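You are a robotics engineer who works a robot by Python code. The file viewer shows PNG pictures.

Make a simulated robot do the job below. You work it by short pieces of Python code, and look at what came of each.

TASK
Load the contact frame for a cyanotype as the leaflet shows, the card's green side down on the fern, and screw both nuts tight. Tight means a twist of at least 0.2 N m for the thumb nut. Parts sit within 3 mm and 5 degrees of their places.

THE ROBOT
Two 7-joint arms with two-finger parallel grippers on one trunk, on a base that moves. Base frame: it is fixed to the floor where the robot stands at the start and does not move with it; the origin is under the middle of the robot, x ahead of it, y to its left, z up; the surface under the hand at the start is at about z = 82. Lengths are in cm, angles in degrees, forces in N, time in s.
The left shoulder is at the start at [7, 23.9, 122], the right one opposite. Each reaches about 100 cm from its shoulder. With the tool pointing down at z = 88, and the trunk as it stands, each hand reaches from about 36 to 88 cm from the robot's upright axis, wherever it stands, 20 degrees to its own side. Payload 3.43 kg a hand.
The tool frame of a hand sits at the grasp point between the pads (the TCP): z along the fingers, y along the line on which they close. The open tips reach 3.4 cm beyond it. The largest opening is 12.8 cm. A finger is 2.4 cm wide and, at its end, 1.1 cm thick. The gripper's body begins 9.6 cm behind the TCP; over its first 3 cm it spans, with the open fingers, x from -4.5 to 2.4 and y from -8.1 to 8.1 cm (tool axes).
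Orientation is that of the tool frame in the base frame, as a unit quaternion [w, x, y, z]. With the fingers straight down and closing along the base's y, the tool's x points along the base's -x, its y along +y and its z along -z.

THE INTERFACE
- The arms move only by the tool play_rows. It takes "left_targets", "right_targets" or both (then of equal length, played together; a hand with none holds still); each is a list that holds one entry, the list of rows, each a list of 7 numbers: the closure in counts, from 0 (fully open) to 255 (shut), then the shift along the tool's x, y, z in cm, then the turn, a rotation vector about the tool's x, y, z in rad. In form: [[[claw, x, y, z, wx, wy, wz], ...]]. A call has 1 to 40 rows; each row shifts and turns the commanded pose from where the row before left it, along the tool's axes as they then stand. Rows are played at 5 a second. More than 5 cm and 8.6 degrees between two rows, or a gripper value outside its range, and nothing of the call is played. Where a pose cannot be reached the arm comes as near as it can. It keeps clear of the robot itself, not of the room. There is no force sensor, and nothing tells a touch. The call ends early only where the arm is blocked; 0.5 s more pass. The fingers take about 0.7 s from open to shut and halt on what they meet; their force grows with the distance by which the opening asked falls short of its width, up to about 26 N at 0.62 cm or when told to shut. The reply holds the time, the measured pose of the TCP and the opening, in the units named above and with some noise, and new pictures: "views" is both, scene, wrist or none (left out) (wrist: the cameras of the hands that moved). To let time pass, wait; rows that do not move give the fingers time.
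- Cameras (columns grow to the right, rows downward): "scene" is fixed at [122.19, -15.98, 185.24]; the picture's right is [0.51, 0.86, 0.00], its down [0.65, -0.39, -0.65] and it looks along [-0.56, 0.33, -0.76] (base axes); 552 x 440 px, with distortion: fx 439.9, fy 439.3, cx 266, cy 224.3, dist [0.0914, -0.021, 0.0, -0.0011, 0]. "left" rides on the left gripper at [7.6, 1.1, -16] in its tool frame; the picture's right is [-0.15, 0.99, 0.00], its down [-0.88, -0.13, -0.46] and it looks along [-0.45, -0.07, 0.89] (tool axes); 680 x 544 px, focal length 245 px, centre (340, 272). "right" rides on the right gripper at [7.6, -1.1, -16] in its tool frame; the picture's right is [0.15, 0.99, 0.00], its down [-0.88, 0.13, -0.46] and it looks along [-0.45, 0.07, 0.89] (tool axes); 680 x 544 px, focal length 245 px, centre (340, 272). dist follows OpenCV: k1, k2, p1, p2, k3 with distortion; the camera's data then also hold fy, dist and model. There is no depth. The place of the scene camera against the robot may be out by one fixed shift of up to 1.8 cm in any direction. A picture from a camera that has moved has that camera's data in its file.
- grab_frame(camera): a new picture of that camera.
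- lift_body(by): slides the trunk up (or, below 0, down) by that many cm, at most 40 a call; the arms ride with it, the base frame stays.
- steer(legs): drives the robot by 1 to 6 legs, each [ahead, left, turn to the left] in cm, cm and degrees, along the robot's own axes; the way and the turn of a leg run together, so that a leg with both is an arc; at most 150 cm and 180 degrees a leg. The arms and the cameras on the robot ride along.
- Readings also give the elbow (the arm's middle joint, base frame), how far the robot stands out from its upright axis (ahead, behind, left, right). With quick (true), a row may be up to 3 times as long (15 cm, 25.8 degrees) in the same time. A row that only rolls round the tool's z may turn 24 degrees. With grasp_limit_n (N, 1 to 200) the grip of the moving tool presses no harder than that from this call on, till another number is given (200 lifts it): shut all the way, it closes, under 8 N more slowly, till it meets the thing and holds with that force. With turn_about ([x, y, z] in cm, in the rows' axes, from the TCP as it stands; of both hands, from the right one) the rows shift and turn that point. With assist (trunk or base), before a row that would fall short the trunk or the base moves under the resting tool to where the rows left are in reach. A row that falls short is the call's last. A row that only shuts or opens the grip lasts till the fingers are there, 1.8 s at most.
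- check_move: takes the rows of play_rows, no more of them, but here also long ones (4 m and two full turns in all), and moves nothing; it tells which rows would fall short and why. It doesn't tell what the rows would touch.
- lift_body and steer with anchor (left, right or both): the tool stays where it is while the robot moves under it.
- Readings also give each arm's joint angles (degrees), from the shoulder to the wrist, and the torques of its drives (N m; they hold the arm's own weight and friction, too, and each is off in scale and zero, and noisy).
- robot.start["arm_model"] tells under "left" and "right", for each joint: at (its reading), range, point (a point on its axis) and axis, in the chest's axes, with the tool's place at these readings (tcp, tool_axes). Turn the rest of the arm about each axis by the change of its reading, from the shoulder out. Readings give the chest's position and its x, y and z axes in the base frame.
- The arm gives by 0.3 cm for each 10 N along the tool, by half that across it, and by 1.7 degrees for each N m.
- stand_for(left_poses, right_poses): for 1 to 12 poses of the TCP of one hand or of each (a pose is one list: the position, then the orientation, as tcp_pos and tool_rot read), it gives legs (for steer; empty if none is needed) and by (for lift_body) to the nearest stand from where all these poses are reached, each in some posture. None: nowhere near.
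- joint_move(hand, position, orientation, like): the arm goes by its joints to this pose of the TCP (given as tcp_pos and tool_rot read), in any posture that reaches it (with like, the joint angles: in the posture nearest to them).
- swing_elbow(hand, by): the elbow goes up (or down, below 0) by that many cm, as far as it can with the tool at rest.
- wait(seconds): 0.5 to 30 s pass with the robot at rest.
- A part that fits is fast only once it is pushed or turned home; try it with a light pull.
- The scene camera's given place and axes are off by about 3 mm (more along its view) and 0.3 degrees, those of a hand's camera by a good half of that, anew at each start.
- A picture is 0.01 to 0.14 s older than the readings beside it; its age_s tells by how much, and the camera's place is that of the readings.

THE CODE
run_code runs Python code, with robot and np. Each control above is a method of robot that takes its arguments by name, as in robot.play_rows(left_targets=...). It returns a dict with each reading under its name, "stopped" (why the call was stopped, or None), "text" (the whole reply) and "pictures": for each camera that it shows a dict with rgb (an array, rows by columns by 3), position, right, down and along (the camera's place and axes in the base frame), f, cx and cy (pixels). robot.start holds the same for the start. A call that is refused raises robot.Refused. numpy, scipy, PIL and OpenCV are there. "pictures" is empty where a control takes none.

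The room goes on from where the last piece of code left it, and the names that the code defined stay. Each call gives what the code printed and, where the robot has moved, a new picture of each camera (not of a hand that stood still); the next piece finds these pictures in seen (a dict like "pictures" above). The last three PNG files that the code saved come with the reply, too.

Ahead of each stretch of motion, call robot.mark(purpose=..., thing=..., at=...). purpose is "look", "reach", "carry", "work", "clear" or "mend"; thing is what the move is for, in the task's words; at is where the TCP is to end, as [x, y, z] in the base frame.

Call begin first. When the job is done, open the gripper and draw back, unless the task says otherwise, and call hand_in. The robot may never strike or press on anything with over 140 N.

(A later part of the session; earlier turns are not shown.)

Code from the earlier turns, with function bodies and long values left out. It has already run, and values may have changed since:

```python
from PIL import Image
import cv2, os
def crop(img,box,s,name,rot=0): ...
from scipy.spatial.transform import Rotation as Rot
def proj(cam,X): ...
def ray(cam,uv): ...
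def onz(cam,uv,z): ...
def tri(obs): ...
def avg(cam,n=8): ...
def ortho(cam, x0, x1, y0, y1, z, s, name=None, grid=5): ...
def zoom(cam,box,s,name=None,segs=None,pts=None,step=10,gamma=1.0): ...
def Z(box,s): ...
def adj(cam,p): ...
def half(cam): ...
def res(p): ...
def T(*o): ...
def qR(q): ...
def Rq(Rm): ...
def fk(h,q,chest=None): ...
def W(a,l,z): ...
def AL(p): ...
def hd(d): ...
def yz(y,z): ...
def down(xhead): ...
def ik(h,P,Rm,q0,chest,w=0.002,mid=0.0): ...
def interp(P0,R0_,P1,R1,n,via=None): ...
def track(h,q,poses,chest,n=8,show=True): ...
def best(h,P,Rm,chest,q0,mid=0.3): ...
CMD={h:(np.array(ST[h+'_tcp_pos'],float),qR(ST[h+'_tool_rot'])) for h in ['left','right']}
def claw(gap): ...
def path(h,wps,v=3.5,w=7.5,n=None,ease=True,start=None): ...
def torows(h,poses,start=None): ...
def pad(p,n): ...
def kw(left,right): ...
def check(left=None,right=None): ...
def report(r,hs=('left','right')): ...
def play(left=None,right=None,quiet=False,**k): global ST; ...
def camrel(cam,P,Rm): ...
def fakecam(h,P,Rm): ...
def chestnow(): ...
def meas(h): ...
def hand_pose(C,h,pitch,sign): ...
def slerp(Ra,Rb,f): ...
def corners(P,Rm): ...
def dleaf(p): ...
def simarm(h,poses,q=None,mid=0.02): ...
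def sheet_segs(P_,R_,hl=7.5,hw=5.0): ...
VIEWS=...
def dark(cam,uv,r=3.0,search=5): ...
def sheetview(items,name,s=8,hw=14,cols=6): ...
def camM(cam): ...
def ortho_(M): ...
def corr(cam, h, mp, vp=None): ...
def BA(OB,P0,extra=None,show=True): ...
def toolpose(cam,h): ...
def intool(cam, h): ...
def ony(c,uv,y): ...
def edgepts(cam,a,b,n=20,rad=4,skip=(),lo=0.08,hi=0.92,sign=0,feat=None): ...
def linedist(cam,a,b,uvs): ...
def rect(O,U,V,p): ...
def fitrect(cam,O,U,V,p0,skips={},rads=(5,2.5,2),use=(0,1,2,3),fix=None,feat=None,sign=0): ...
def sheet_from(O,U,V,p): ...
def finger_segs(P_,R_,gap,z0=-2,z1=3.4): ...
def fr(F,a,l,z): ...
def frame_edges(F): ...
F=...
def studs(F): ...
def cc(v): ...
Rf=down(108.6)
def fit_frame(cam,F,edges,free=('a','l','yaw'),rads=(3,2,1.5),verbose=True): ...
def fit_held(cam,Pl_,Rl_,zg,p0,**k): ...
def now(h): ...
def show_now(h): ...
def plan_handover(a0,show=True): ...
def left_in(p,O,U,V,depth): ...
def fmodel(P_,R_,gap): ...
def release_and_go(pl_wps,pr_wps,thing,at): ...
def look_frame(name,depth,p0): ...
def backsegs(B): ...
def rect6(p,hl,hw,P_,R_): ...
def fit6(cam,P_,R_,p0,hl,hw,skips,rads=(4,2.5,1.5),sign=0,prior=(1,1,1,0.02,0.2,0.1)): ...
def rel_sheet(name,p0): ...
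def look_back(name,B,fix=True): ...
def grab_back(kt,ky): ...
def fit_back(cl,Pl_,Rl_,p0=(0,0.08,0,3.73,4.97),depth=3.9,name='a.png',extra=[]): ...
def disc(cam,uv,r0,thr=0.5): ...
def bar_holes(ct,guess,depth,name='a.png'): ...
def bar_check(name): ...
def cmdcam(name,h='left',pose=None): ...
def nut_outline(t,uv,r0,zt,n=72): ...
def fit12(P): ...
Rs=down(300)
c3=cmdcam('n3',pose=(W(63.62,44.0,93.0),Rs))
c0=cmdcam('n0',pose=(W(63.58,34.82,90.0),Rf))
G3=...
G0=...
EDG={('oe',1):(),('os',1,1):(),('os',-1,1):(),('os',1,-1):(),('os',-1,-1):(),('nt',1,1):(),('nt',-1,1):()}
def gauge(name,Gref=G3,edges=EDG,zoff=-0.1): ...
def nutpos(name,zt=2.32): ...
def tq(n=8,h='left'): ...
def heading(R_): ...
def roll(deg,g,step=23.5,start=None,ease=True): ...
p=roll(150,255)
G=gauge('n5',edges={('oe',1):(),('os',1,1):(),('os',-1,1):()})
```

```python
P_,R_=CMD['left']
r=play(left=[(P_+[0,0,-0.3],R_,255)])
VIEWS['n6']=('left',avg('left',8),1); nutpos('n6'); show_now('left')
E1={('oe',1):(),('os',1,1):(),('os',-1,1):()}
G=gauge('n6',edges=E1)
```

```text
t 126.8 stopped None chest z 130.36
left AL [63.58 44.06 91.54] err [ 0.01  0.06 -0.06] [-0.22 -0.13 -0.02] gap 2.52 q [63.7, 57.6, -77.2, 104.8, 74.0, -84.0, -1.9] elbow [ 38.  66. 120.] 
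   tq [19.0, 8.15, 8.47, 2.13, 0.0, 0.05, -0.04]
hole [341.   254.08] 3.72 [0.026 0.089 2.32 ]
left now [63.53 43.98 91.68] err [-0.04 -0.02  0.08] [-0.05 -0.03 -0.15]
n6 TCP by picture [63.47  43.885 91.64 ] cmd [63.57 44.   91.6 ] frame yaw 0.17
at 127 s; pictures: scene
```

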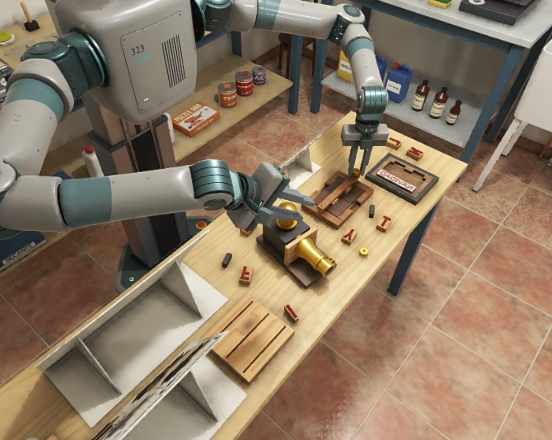

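```python
P_,R_=CMD['left']
r=play(left=[(P_+[0,0,-0.35],R_,255)])
VIEWS['n7']=('left',avg('left',8),1); nutpos('n7'); show_now('left')
G=gauge('n7',edges=E1)
zoom(cmdcam('n7'),(290,205,390,295),9,'a.png',gamma=0.7)
```

```text
t 127.3 stopped None chest z 130.35
left AL [63.57 44.05 91.54] err [0.   0.05 0.29] [-0.13 -0.19 -0.02] gap 2.52 q [63.7, 57.5, -77.2, 104.6, 73.9, -84.0, -2.0] elbow [ 38.  66. 120.] 
   tq [16.36, 5.87, 6.34, 1.38, -0.13, 0.42, -0.05]
hole [341.04 254.06] 3.73 [0.027 0.092 2.32 ]
left now [63.53 43.98 91.68] err [-0.04 -0.02  0.43] [ 0.03 -0.11 -0.15]
n7 TCP by picture [63.451 43.893 91.639] cmd [63.57 44.   91.25] frame yaw 0.41
at 127 s; pictures: scene, a.png
```

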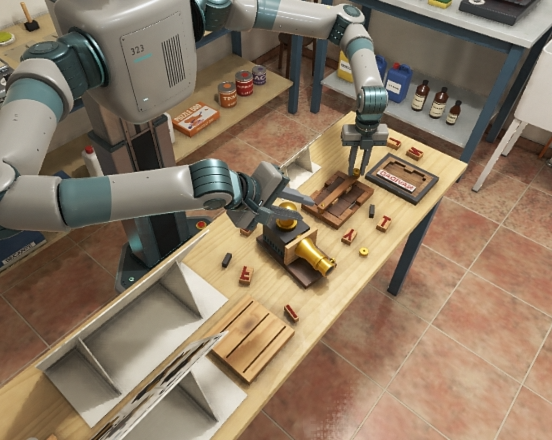

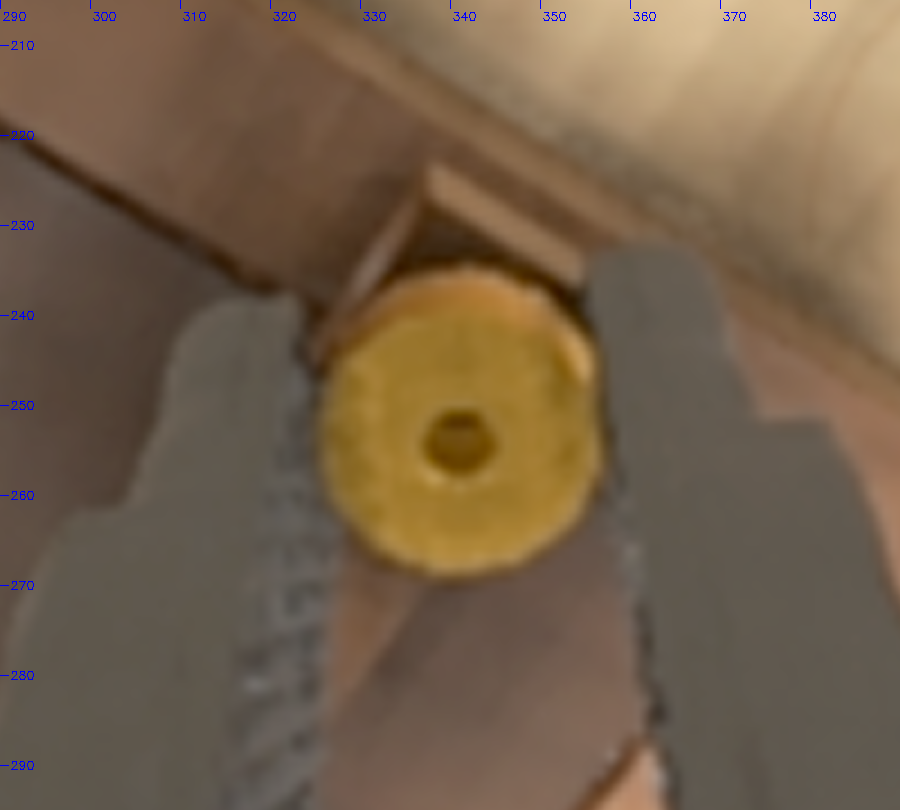

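```python
p=roll(150,255); check(left=p)
r=play(left=p)
VIEWS['n8']=('left',avg('left',8),1); nutpos('n8'); show_now('left')
G=gauge('n8',edges=E1)
zoom(cmdcam('n8'),(220,130,460,340),4,'a.png',gamma=0.7,segs=list(frame_edges(G).values()))
```

```text
every row is in reach
t 129.5 stopped None chest z 130.35
left AL [63.51 43.96 91.55] err [-0.06 -0.04  0.3 ] [-0.07 -0.22  0.23] gap 2.52 q [71.5, 58.0, -88.2, 104.6, 76.7, -78.8, -150.4] elbow [ 39.  66. 123.] 
   tq [16.46, 5.53, 5.51, 1.27, 0.04, 0.2, -0.07]
hole [340.95 254.05] 3.71 [0.029 0.085 2.32 ]
left now [63.54 44.   91.61] err [-0.03 -0.    0.36] [-0.12 -0.17  0.15]
n8 TCP by picture [63.703 43.956 91.685] cmd [63.57 44.   91.25] frame yaw -0.21
at 129 s; pictures: scene, left, a.png
```

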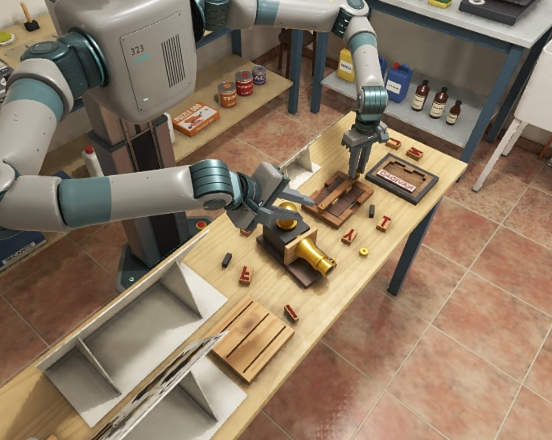

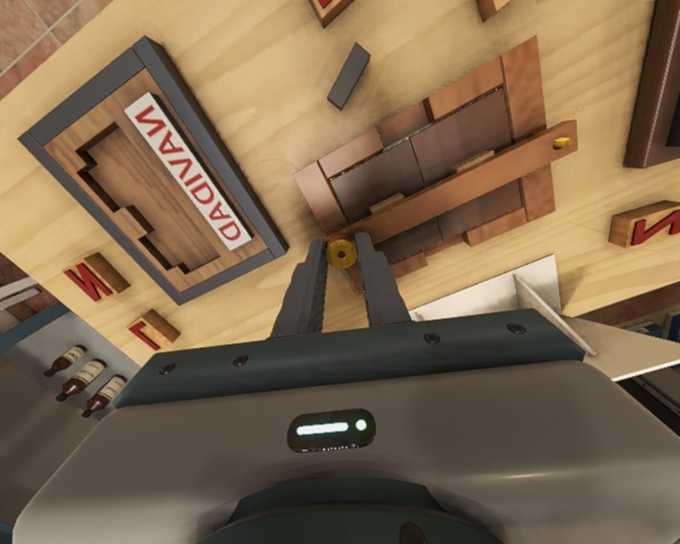

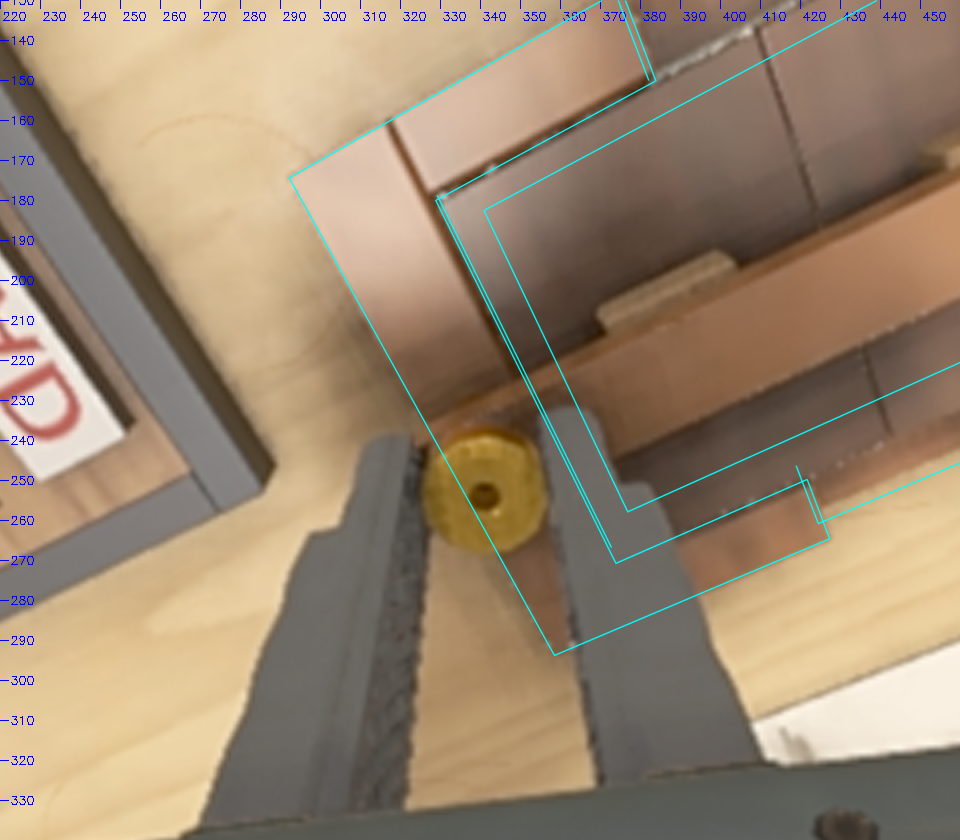

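```python
P_,R_=CMD['left']; go=claw(3.5)
P1=P_.copy(); P1[2]=91.62
p=[(P1,R_,255),(P1,R_,go)]+roll(-300,go,start=(P1,R_))
r=play(left=p)
VIEWS['n9']=('left',avg('left',10),1); nutpos('n9'); show_now('left')
G=gauge('n9')
t=intool(VIEWS['n9'][1],'left')
uv,_=disc(t,proj(t,[0,0.08,2.3]),3.7)
print(fit12(nut_outline(t,uv-[0,0.4],15.5,2.32)))
zoom(cmdcam('n9'),(290,205,390,295),9,'a.png',gamma=0.7)
```

```text
t 133.4 stopped None chest z 130.23
left AL [63.52 44.16 91.52] err [-0.05  0.16 -0.1 ] [-0.15  0.17  0.16] gap 3.53 q [56.0, 56.1, -66.2, 104.5, 71.1, -89.4, 146.3] elbow [ 37.  66. 117.] 
   tq [18.23, 8.63, 8.09, 2.73, -0.09, 0.14, 0.01]
hole [340.28 253.18] 3.66 [0.113 0.043 2.32 ]
left now [63.57 44.05 91.65] err [0.   0.05 0.03] [-0.19  0.21 -0.06]
n9 TCP by picture [63.523 43.977 91.578] cmd [63.57 44.   91.62] frame yaw 0.19
(array([0.213, 0.06 ]), np.float64(1.175), np.float64(-3.7), np.float64(0.0214))
at 133 s; pictures: scene, left, a.png
```

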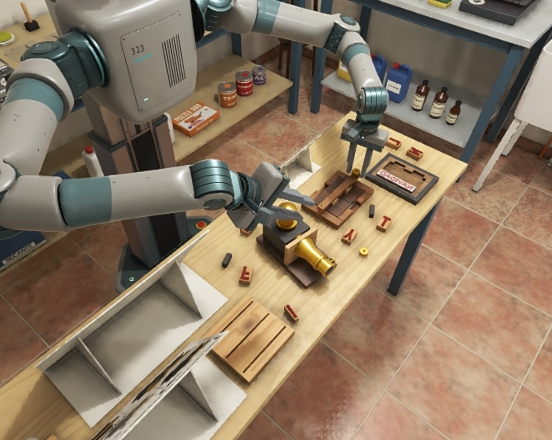

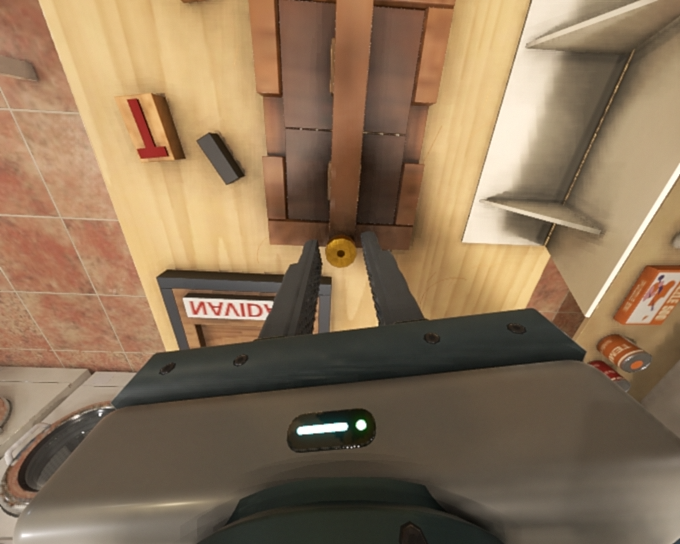

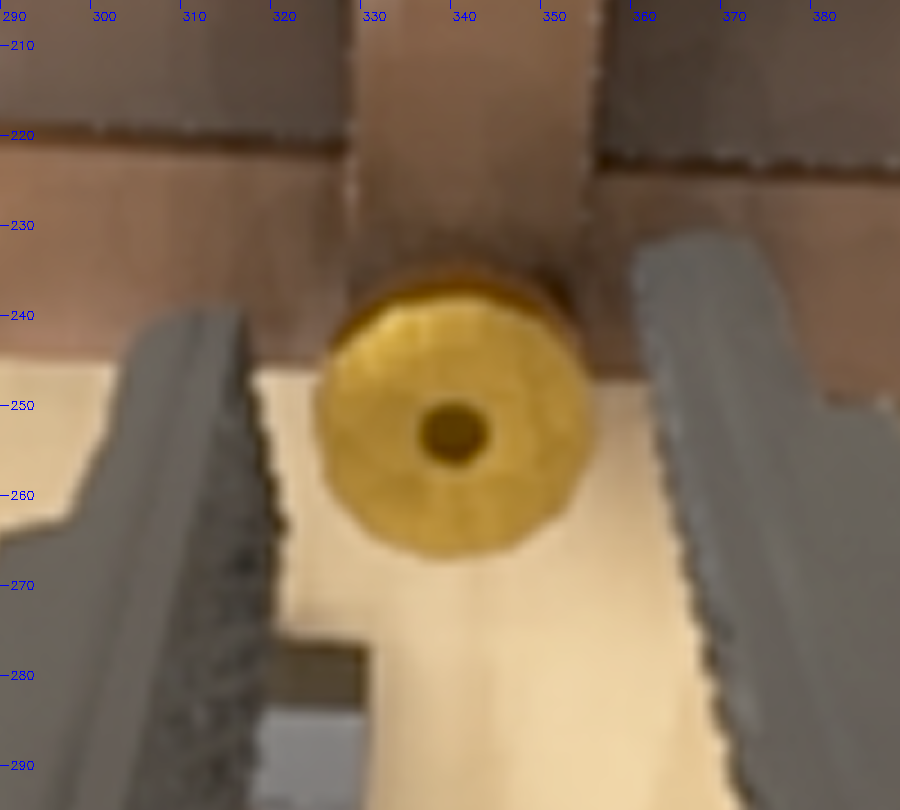

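```python
P1,R_=CMD['left']; P2=P1.copy(); P2[2]=91.3
r=play(left=[(P1,R_,255)],grasp_limit_n=8)
p=[(P2,R_,255)]+roll(150,255,start=(P2,R_))
r=play(left=p)
VIEWS['n10']=('left',avg('left',10),1); nutpos('n10'); show_now('left')
G=gauge('n10',edges=E1)
zoom(cmdcam('n10'),(290,205,390,295),9,'a.png',gamma=0.7)
```

```text
t 134.8 stopped None chest z 130.23
left AL [63.52 44.19 91.57] err [-0.05  0.19 -0.05] [0.01 0.16 0.16] gap 2.44 q [56.1, 56.0, -66.2, 104.5, 71.1, -89.6, 146.4] elbow [ 37.  66. 117.] 
   tq [18.78, 7.94, 8.04, 2.34, -0.02, 0.38, -0.03]
t 137.2 stopped None chest z 130.19
left AL [63.6  43.94 91.43] err [ 0.03 -0.06  0.13] [-0.03  0.16 -0.13] gap 2.38 q [64.0, 57.4, -77.7, 104.4, 74.1, -83.9, -2.0] elbow [ 38.  66. 120.] 
   tq [18.9, 5.9, 7.49, 2.07, -0.15, 0.65, -0.09]
hole [340.86 254.1 ] 3.68 [0.026 0.077 2.32 ]
left now [63.58 43.95 91.4 ] err [ 0.01 -0.05  0.1 ] [ 0.06  0.2  -0.15]
n10 TCP by picture [63.47  43.856 91.405] cmd [63.57 44.   91.3 ] frame yaw 0.42
at 137 s; pictures: scene, left, a.png
```

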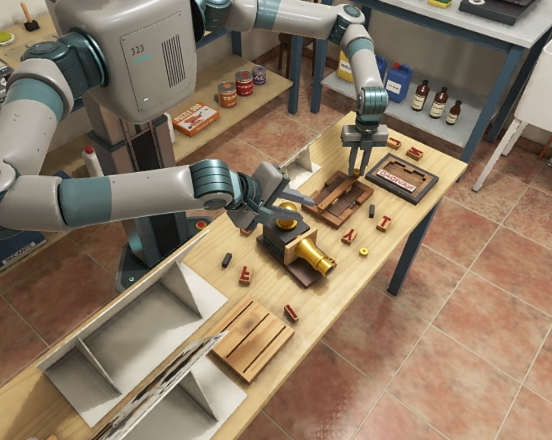

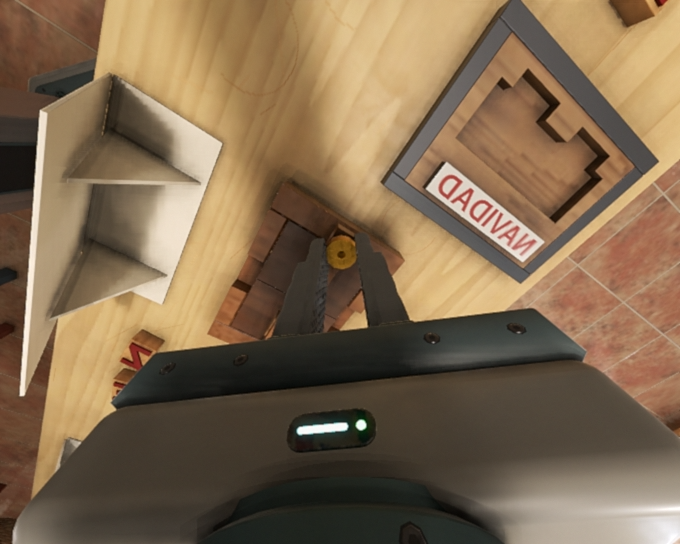

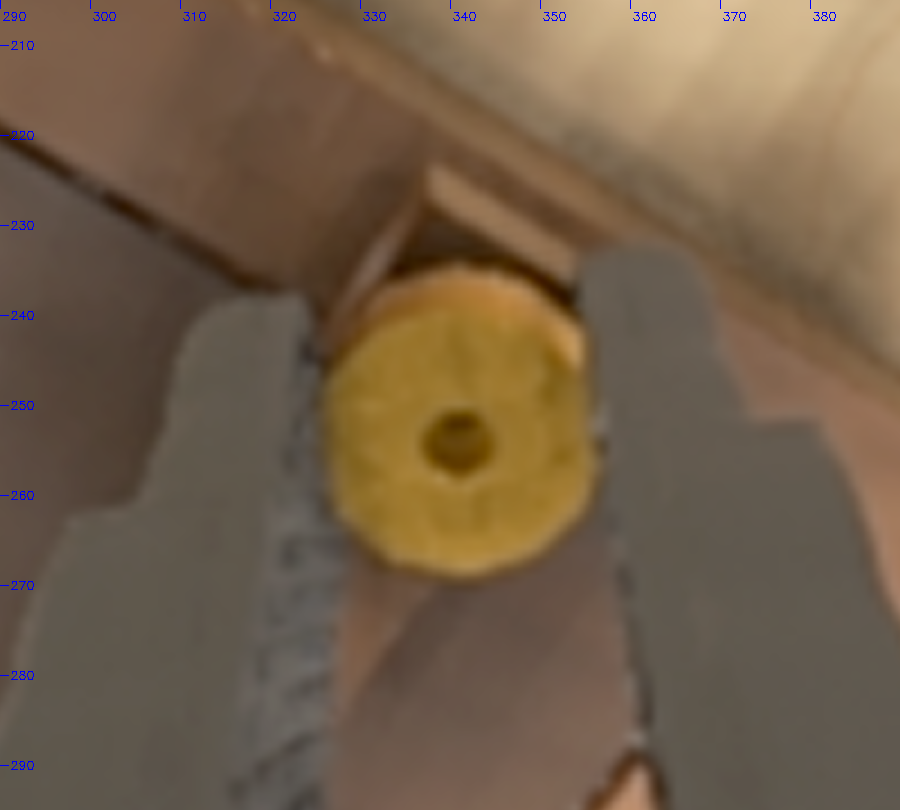

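```python
p=roll(150,255)
r=play(left=p)
VIEWS['n11']=('left',avg('left',10),1); nutpos('n11'); show_now('left')
G=gauge('n11',edges=E1)
zoom(cmdcam('n11'),(290,205,390,295),9,'a.png',gamma=0.7)
if r['left_joint torques'][6]>-0.16:
    P_,R_=CMD['left']
    p=[(P_,R_,go)]+roll(-300,go)
    r=play(left=p)
    VIEWS['n12']=('left',avg('left',10),1); nutpos('n12'); show_now('left'); G=gauge('n12')
    zoom(cmdcam('n12'),(290,205,390,295),9,'b.png',gamma=0.7)
```

```text
t 139.4 stopped None chest z 130.19
left AL [63.65 44.01 91.37] err [0.08 0.01 0.07] [ 0.11 -0.04 -0.34] gap 2.38 q [71.6, 58.0, -88.4, 104.6, 76.6, -78.8, -150.8] elbow [ 39.  66. 123.] 
   tq [17.97, 5.6, 6.84, 1.64, 0.08, 0.12, -0.07]
hole [340.85 254.06] 3.75 [0.029 0.077 2.32 ]
left now [63.61 44.12 91.3 ] err [ 0.04  0.12 -0.  ] [ 0.12 -0.12 -0.48]
n11 TCP by picture [63.517 43.997 91.498] cmd [63.57 44.   91.3 ] frame yaw 0.69
t 143.3 stopped None chest z 130.03
left AL [63.63 44.08 91.31] err [0.06 0.08 0.01] [-0.08  0.09  0.16] gap 3.48 q [56.1, 56.1, -66.4, 104.5, 71.1, -89.4, 146.6] elbow [ 37.  66. 117.] 
   tq [18.29, 8.54, 8.13, 2.76, -0.06, 0.11, 0.01]
hole [340.68 254.42] 3.72 [1.00e-03 5.90e-02 2.32e+00]
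left now [63.61 44.07 91.27] err [ 0.04  0.07 -0.03] [-0.14  0.09  0.05]
n12 TCP by picture [63.574 43.969 91.274] cmd [63.57 44.   91.3 ] frame yaw 0.09
at 143 s; pictures: scene, left, a.png, b.png
```

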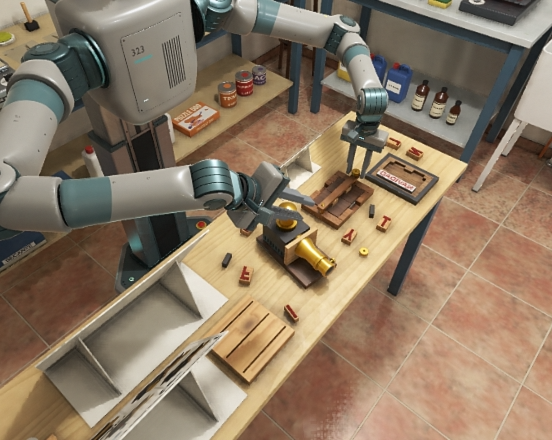

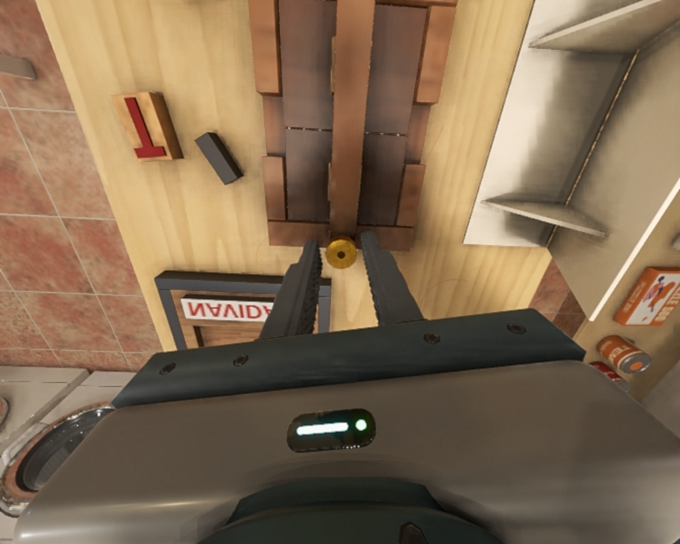

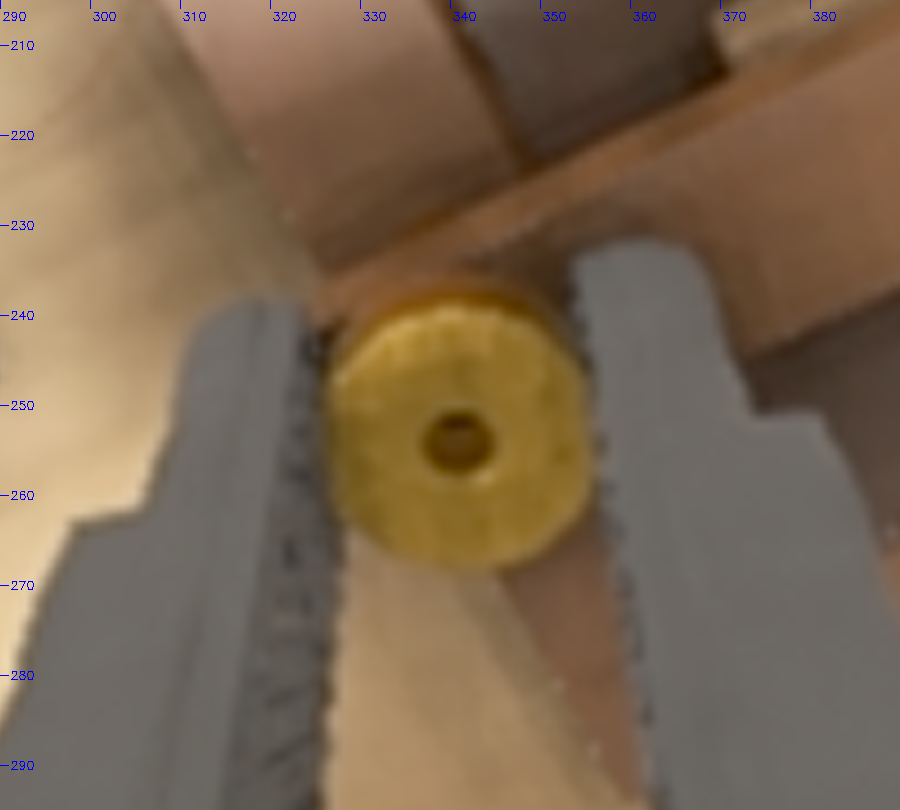

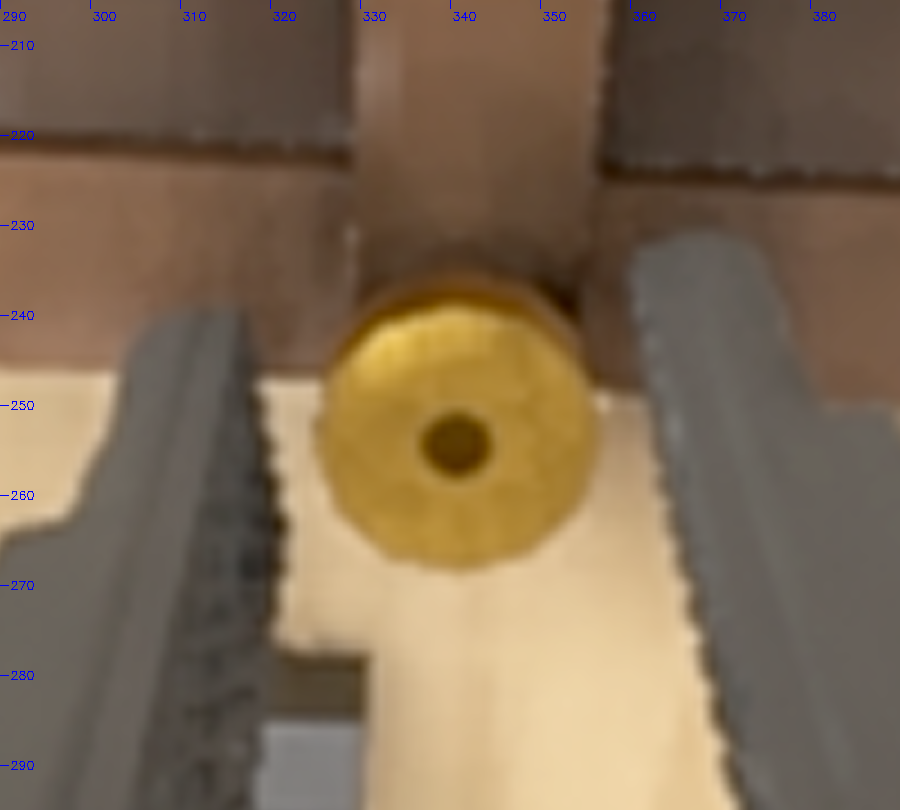

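```python
POSE={'n3':(63.62,44.0,93.1,300),'n4':(63.57,44,91.9,300),'n5':(63.57,44,91.9,150),'n6':(63.57,44,91.6,150),'n7':(63.57,44,91.25,150),'n8':(63.57,44,91.25,0),'n9':(63.57,44,91.62,300),'n10':(63.57,44,91.3,150),'n11':(63.57,44,91.3,0),'n12':(63.57,44,91.3,300)}
def gcam(name):
    a,l,z,h_=POSE[name]; cam=cmdcam(name,pose=(W(a,l,z),down(h_)))
    ed=EDG if h_==300 else (E1 if h_==150 else {('oe',1):(),('oe',-1):(),('os',1,1):(),('os',1,-1):(),('os',-1,-1):(),('os',-1,1):()})
    G=fit_frame(cam,G3,ed,free=('a','l','yaw','zt'),rads=(4,2,1.5),verbose=False)
    # move the camera so that the frame is at G3
    Rz=Rot.from_rotvec([0,0,G3['yaw']-G['yaw']]).as_matrix(); o=dict(cam)
    o['position']=Rz@(cam['position']-W(G['a'],G['l'],G['zt']))+W(G3['a'],G3['l'],G3['zt'])
    for k in ['right','down','along']: o[k]=Rz@cam[k]
    return o
GC={}
for n in POSE:
    GC[n]=gcam(n); t=intool(VIEWS[n][1],'left'); uv,r_=disc(t,proj(t,[0,0.08,2.32]),3.7)
    print(n,POSE[n][3],'cam',AL(GC[n]['position']).round(3),'hole on z=89.2',AL(onz(GC[n],uv,89.2)).round(3))
ims=[zoom(GC[n],(315,215,365,275),9,None,gamma=0.7) for n in ['n5','n7','n10']]
Image.fromarray(np.hstack(ims)).save('a.png')
ims=[zoom(GC[n],(315,215,365,275),9,None,gamma=0.7) for n in ['n8','n11']]
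Image.fromarray(np.hstack(ims)).save('b.png')
sc=avg('scene',16); uv=proj(sc,W(63.6,44,88.5)); b=(int(uv[0])-20,int(uv[1])-20,int(uv[0])+20,int(uv[1])+20); SC12=sc
zoom(sc,b,20,'c.png',gamma=0.7)
```

```text
n3 300 cam [ 64.098  36.223 108.942] hole on z=89.2 [63.491 44.598 89.2  ]
n4 300 cam [ 64.084  36.321 108.126] hole on z=89.2 [63.501 44.345 89.2  ]
n5 150 cam [ 59.101  50.406 107.81 ] hole on z=89.2 [63.566 43.882 89.2  ]
n6 150 cam [ 59.087  50.358 107.579] hole on z=89.2 [63.501 43.921 89.2  ]
n7 150 cam [ 59.131  50.383 107.578] hole on z=89.2 [63.521 43.932 89.2  ]
n8 0 cam [ 70.596  40.555 107.551] hole on z=89.2 [63.565 43.911 89.2  ]
n9 300 cam [ 63.995  36.203 107.518] hole on z=89.2 [63.458 43.882 89.2  ]
n10 150 cam [ 59.151  50.347 107.344] hole on z=89.2 [63.474 43.968 89.2  ]
n11 0 cam [ 70.502  40.505 107.345] hole on z=89.2 [63.597 43.922 89.2  ]
n12 300 cam [ 64.044  36.196 107.213] hole on z=89.2 [63.465 43.852 89.2  ]
at 143 s; pictures: a.png, b.png, c.png
```

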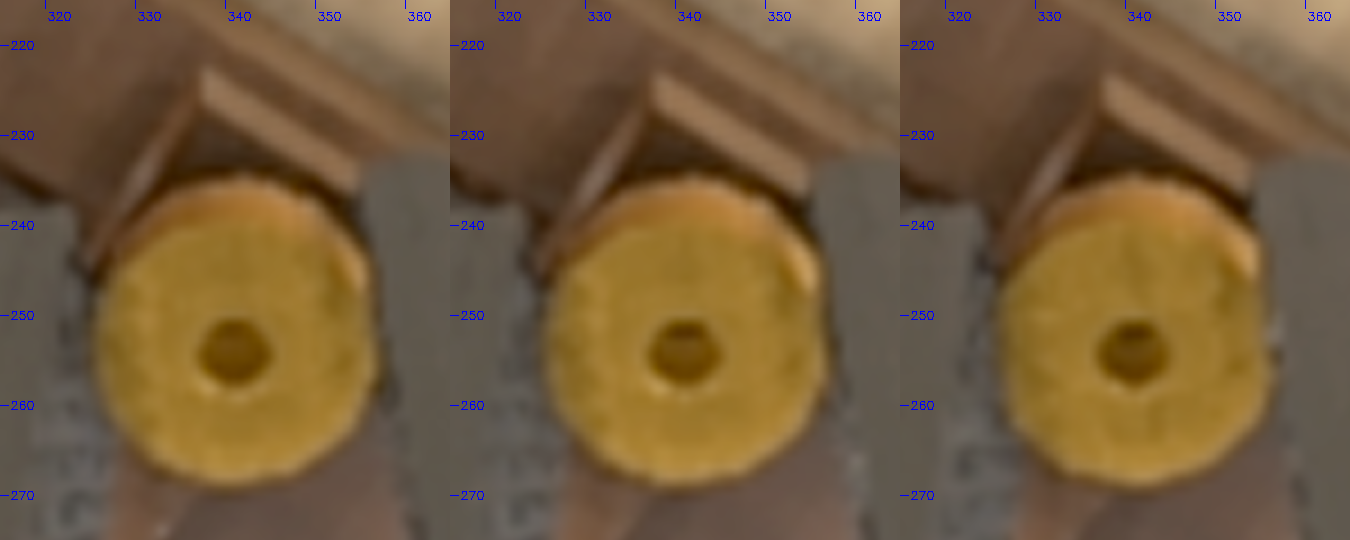

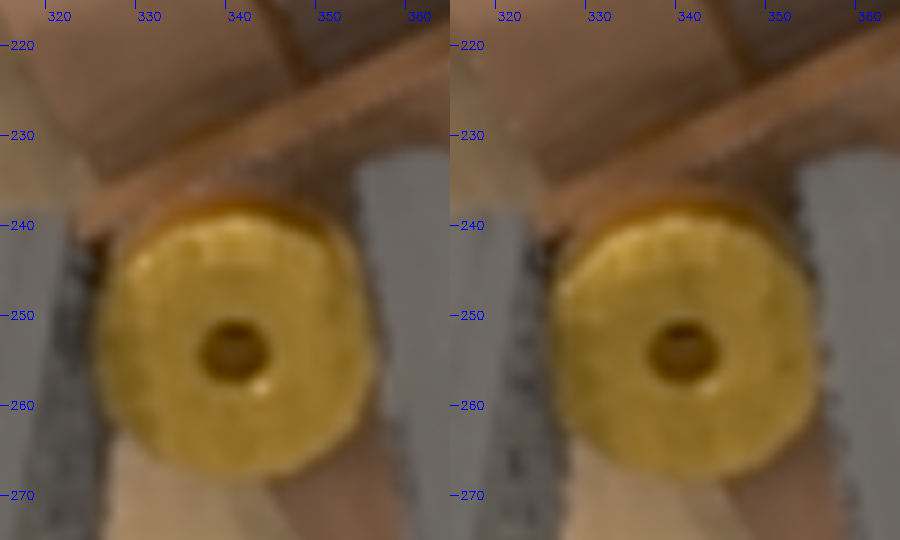

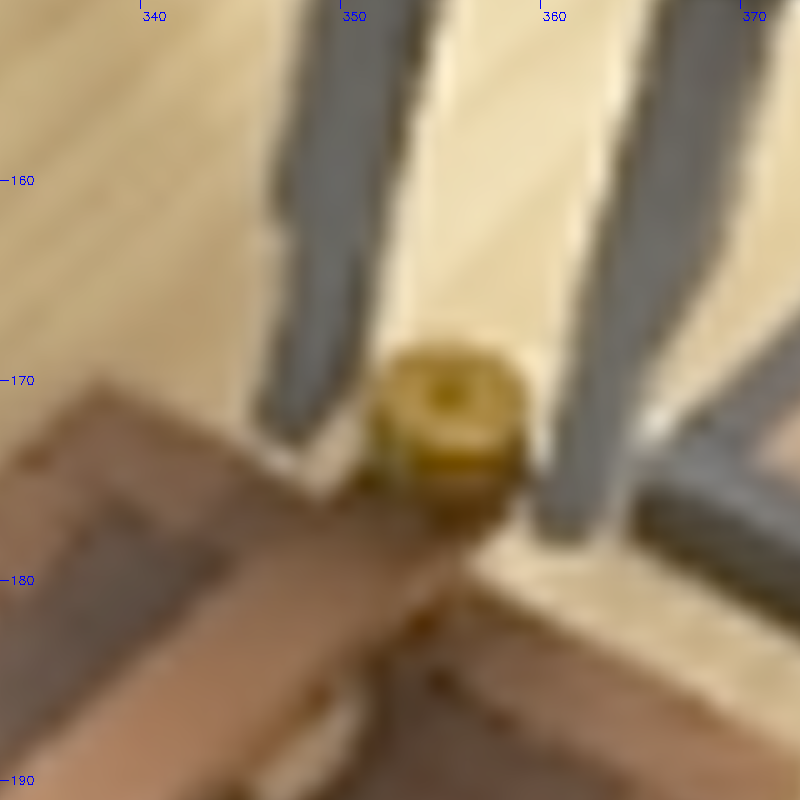

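```python
LOG=[]
def holeobs(name,h_):
    P_,R_=CMD['left']; POSE[name]=(*AL(P_),h_); GC[name]=gcam(name); t=intool(VIEWS[name][1],'left'); uv,r_=disc(t,proj(t,[0,0.08,2.32]),3.7)
    X=AL(onz(GC[name],uv,89.2)); print(name,h_,'cam',AL(GC[name]['position']).round(3),'hole on z=89.2',X.round(3)); return X
def stroke(k,deg=300,back=True,lim=8):
    P_,R_=CMD['left']
    r=play(left=[(P_,R_,255)]+roll(deg,255),grasp_limit_n=lim)
    VIEWS[f'{k}e']=('left',avg('left',8),1); holeobs(f'{k}e',round(heading(CMD['left'][1]))%360)
    if r['left_joint torques'][6]<-0.15 or not back: return False
    P_,R_=CMD['left']; r=play(left=[(P_,R_,go)]+roll(-deg,go),quiet=True)
    VIEWS[f'{k}s']=('left',avg('left',8),1); holeobs(f'{k}s',round(heading(CMD['left'][1]))%360)
    return True
ok=stroke('A3') and stroke('A4')
print(ok)
ims=[zoom(GC[n],(315,215,365,275),8,None,gamma=0.7) for n in ['n11','A3e','A4e'] if n in GC]
Image.fromarray(np.hstack(ims)).save('a.png')
```

```text
t 148.3 stopped None chest z 130.0
left AL [63.59 44.04 91.14] err [ 0.02  0.04 -0.16] [-0.07  0.15 -0.11] gap 2.51 q [72.2, 58.0, -89.1, 104.5, 77.2, -78.5, -150.6] elbow [ 39.  66. 122.] 
   tq [21.39, 5.08, 9.71, 1.46, -0.05, 0.12, 0.02]
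A3e 0 cam [ 70.51   40.286 107.267] hole on z=89.2 [63.561 43.675 89.2  ]
A3s 300 cam [ 63.993  36.086 107.223] hole on z=89.2 [63.458 43.837 89.2  ]
t 157.2 stopped None chest z 130.05
left AL [63.54 43.98 91.23] err [-0.03 -0.02 -0.07] [ 0.07  0.22 -0.  ] gap 2.36 q [72.5, 57.9, -89.5, 104.6, 77.0, -78.6, -150.3] elbow [ 39.  66. 122.] 
   tq [19.96, 3.41, 8.34, 1.34, 0.07, 0.45, -0.11]
A4e 0 cam [ 70.493  40.354 107.215] hole on z=89.2 [63.629 43.702 89.2  ]
A4s 300 cam [ 64.035  36.126 107.179] hole on z=89.2 [63.461 43.808 89.2  ]
True
at 161 s; pictures: scene, a.png
```

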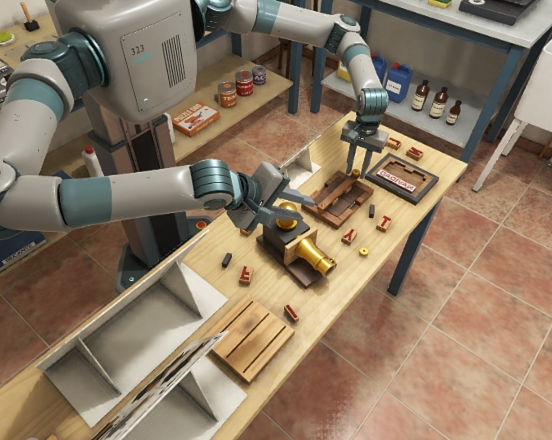

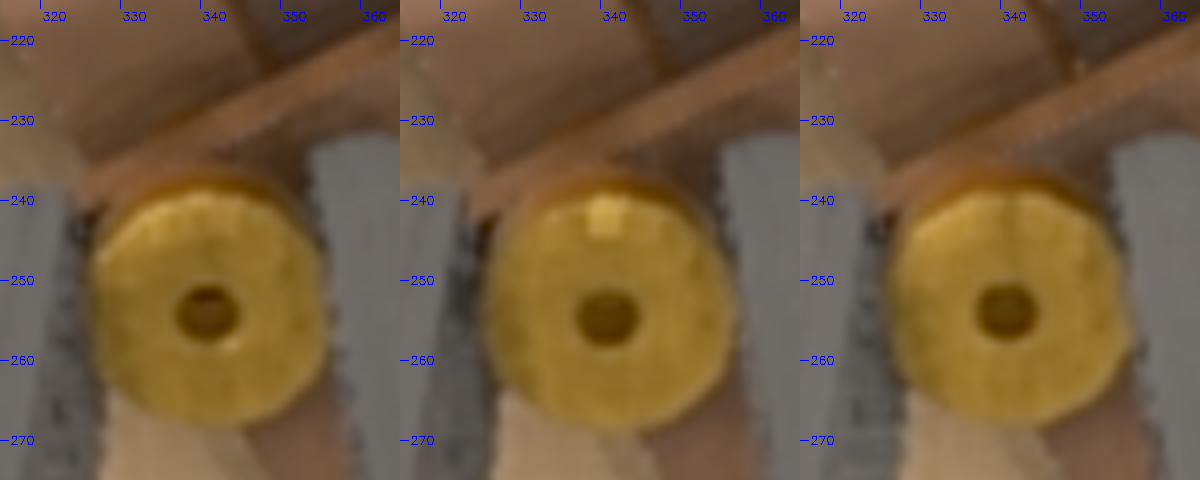

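```python
from scipy.ndimage import map_coordinates
def rectnut(name,zt=2.32,s=110,half=1.6):
    t=intool(VIEWS[name][1],'left'); uv,_=disc(t,proj(t,[0,0.08,zt]),3.7); X=onz(t,uv,zt)
    g=np.linspace(-half,half,int(2*half*s)); yy,xx=np.meshgrid(g,-g)  # rows: -x down, cols: y
    pts=np.stack([X[0]+xx,X[1]+yy,np.full_like(xx,zt)],-1); q=proj(t,pts).astype(np.float32)
    return cv2.remap(t['rgb'],q[...,0],q[...,1],cv2.INTER_CUBIC)
def nutang(name,zt=2.32):
    t=intool(VIEWS[name][1],'left'); uv,_=disc(t,proj(t,[0,0.08,zt]),3.7); X=onz(t,uv,zt)
    B=t['rgb'][...,2].astype(float); th=np.radians(np.arange(120,241,2.)); rr=np.linspace(1.0,1.55,56); Rr=[]
    for a in th:
        q=proj(t,np.stack([X[0]+rr*np.cos(a),X[1]+rr*np.sin(a),np.full_like(rr,zt)],-1)); v=map_coordinates(B,[q[:,1],q[:,0]],order=3)
        lo,hi=v[:8].mean(),v[-8:].mean(); Rr.append(1.0+0.55*np.clip((hi-v)/(hi-lo),0,1).mean() if hi-lo>15 else np.nan)
    Rr=np.array(Rr); m=np.isfinite(Rr); u=th[m]-np.pi
    A=np.stack([np.ones(m.sum()),u,u*u,np.cos(12*th[m]),np.sin(12*th[m])],1); co=np.linalg.lstsq(A,Rr[m],rcond=None)[0]
    return round(co[0],3),round(np.hypot(co[3],co[4]),3),round((np.degrees(np.arctan2(co[4],co[3]))/12)%30,1)
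names=['n4','n7','n8','n9','n10','n11','n12','A3e','A3s','A4e','A4s']
for n in names: print(n,'radius, ripple, corner angle',nutang(n))
ims=[rectnut(n,s=90) for n in ['n4','n8','n9','n11','n12','A3e','A3s','A4e','A4s','A4s']]
Image.fromarray((255*(np.vstack([np.hstack(ims[:5]),np.hstack(ims[5:])])/255.)**0.7).astype(np.uint8)).save('a.png')
SC4=avg('scene',24)
for s_ in (SC12,SC4): print(disc(s_,(355.2,170.8),1.0))
Image.fromarray(np.hstack([zoom(s_,(345,162,365,182),30,None,gamma=0.7) for s_ in (SC12,SC4)])).save('b.png')
```

```text
n4 radius, ripple, corner angle (np.float64(1.252), np.float64(0.024), np.float64(15.1))
n7 radius, ripple, corner angle (np.float64(1.134), np.float64(0.045), np.float64(24.7))
n8 radius, ripple, corner angle (np.float64(1.287), np.float64(0.029), np.float64(16.2))
n9 radius, ripple, corner angle (np.float64(1.253), np.float64(0.017), np.float64(14.9))
n10 radius, ripple, corner angle (np.float64(1.05), np.float64(0.065), np.float64(21.9))
n11 radius, ripple, corner angle (np.float64(1.294), np.float64(0.022), np.float64(11.0))
n12 radius, ripple, corner angle (np.float64(1.267), np.float64(0.012), np.float64(7.5))
A3e radius, ripple, corner angle (np.float64(1.29), np.float64(0.027), np.float64(15.9))
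A3s radius, ripple, corner angle (np.float64(1.252), np.float64(0.012), np.float64(7.3))
A4e radius, ripple, corner angle (np.float64(1.283), np.float64(0.013), np.float64(13.9))
A4s radius, ripple, corner angle (np.float64(1.239), np.float64(0.017), np.float64(21.4))
(array([355.4963566, 170.5036434]), np.float64(1.1242903681413354))
(array([355.47342995, 170.9468599 ]), np.float64(0.8199685561420513))
at 161 s; pictures: a.png, b.png
```

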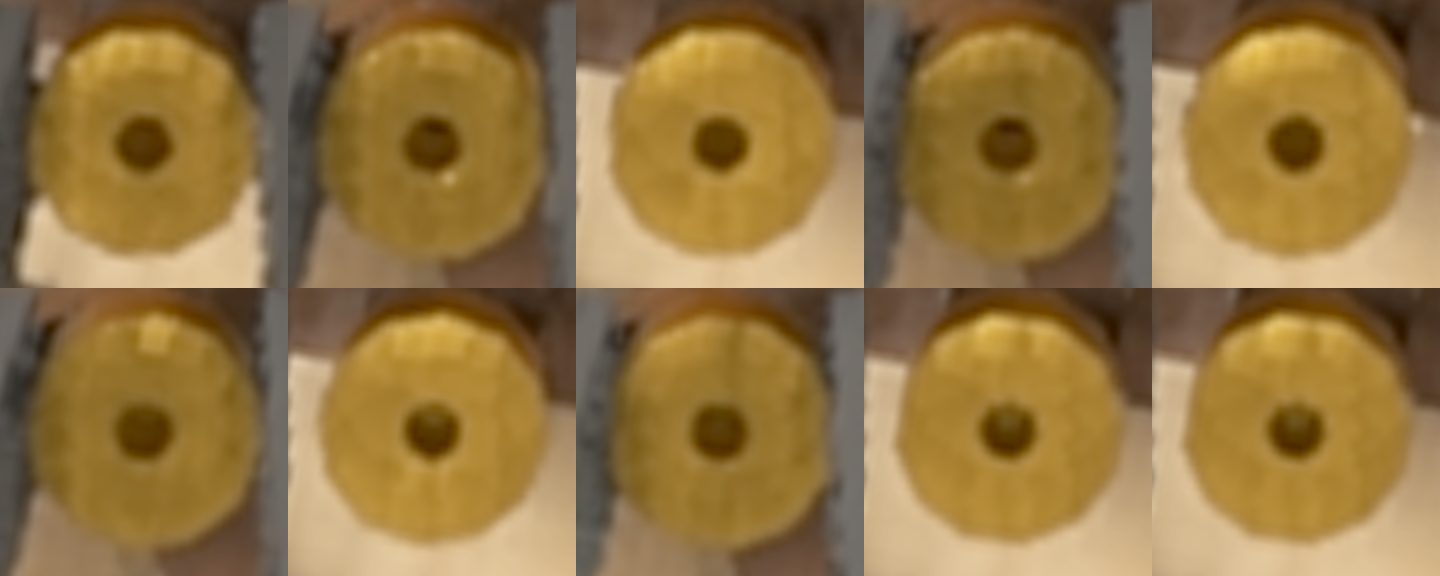

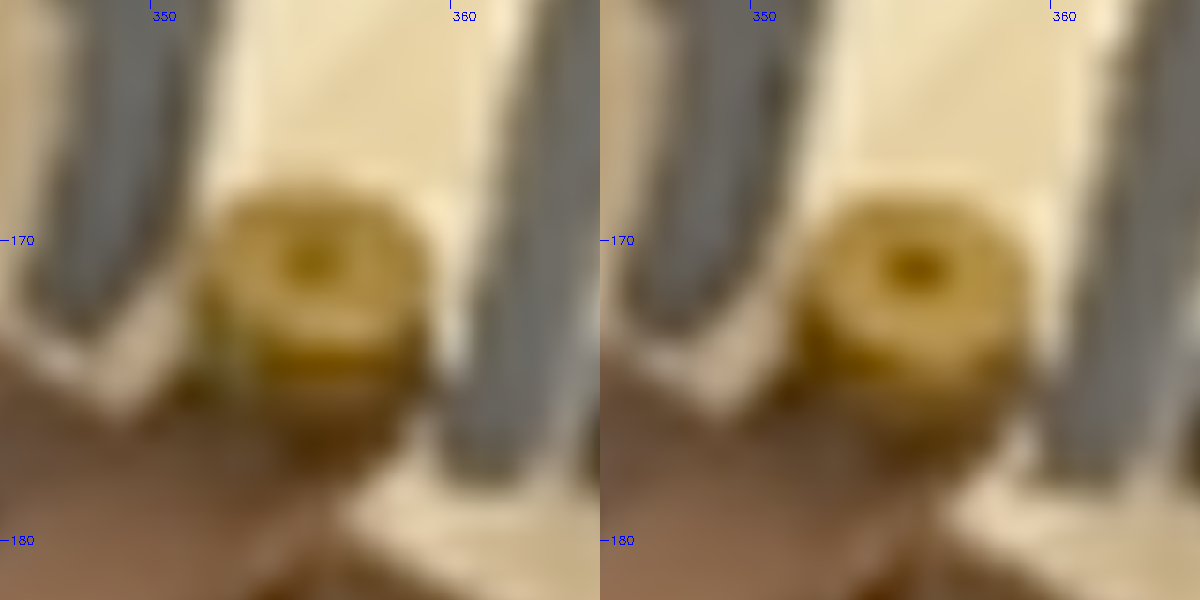

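```python
def scnut(uv=(355.4,171.0),n=16):
    s_=avg('scene',n); d=disc(s_,uv,1.0); print('scene hole',d[0].round(2),round(d[1],2)); return s_
SCS={'n12':SC12,'A4':SC4}
def stroke(k,deg=300,back=True,lim=6,thr=-0.15):
    P_,R_=CMD['left']
    r=play(left=[(P_,R_,255)]+roll(deg,255),grasp_limit_n=lim)
    VIEWS[f'{k}e']=('left',avg('left',8),1)
    if r['left_joint torques'][6]<thr or not back: return False
    return rollback(k,deg)
def rollback(k,deg=300):
    P_,R_=CMD['left']; r=play(left=[(P_,R_,go)]+roll(-deg,go),quiet=True)
    VIEWS[f'{k}s']=('left',avg('left',8),1); holeobs(f'{k}s',round(heading(CMD['left'][1]))%360); print(nutang(f'{k}s'))
    SCS[k]=scnut()
    return True
ok=stroke('A5'); print(ok)
ims=[rectnut(n,s=100) for n in ['A4s','A5e','A5s'] if n in VIEWS]
Image.fromarray((255*(np.hstack(ims)/255.)**0.7).astype(np.uint8)).save('a.png')
Image.fromarray(np.hstack([zoom(s_,(345,162,365,182),20,None,gamma=0.7) for s_ in SCS.values()])).save('b.png')
```

```text
t 165.8 stopped None chest z 130.36
left AL [63.59 44.05 91.06] err [ 0.02  0.05 -0.24] [-0.14  0.29 -0.11] gap 2.56 q [71.6, 57.8, -88.9, 104.1, 76.8, -78.5, -150.8] elbow [ 39.  66. 123.] 
   tq [21.38, 5.39, 9.73, 1.71, 0.03, 0.12, -0.02]
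A5s 300 cam [ 63.989  36.151 107.26 ] hole on z=89.2 [63.47  43.767 89.2  ]
(np.float64(1.231), np.float64(0.016), np.float64(21.4))
scene hole [355.52 171.05] 0.83
True
at 170 s; pictures: scene, a.png, b.png
```

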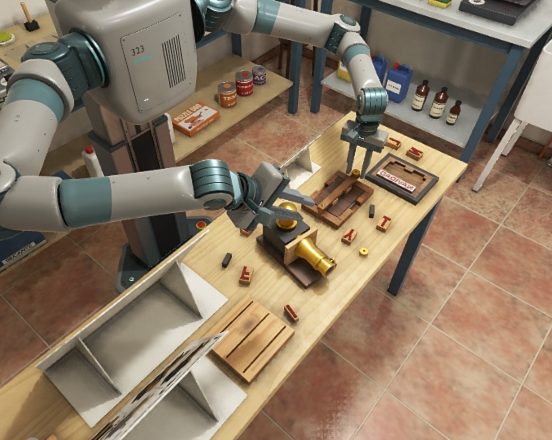

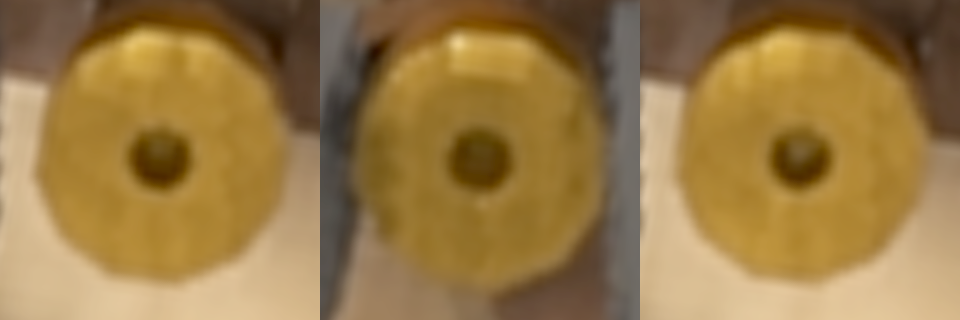

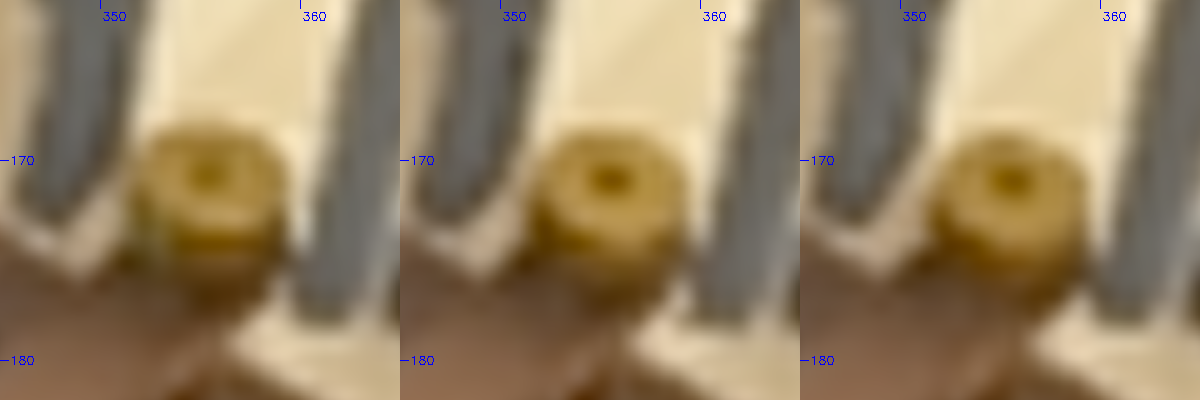

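```python
ok=stroke('A6'); print(ok)
ims=[rectnut(n,s=100) for n in ['A5s','A6e','A6s'] if n in VIEWS]
Image.fromarray((255*(np.hstack(ims)/255.)**0.7).astype(np.uint8)).save('a.png')
Image.fromarray(np.hstack([zoom(s_,(345,162,365,182),15,None,gamma=0.7) for s_ in SCS.values()])).save('b.png')
```

```text
t 174.9 stopped None chest z 130.23
left AL [63.59 44.12 91.19] err [ 0.02  0.12 -0.11] [ 0.18  0.18 -0.34] gap 2.56 q [71.1, 57.8, -88.0, 104.4, 76.5, -79.1, -150.9] elbow [ 39.  66. 122.] 
   tq [20.36, 3.37, 9.25, 2.14, 0.19, 0.75, -0.08]
A6s 300 cam [ 64.021  36.071 107.206] hole on z=89.2 [63.462 43.746 89.2  ]
(np.float64(1.242), np.float64(0.011), np.float64(4.2))
scene hole [356.03 171.32] 1.05
True
at 179 s; pictures: scene, a.png, b.png
```

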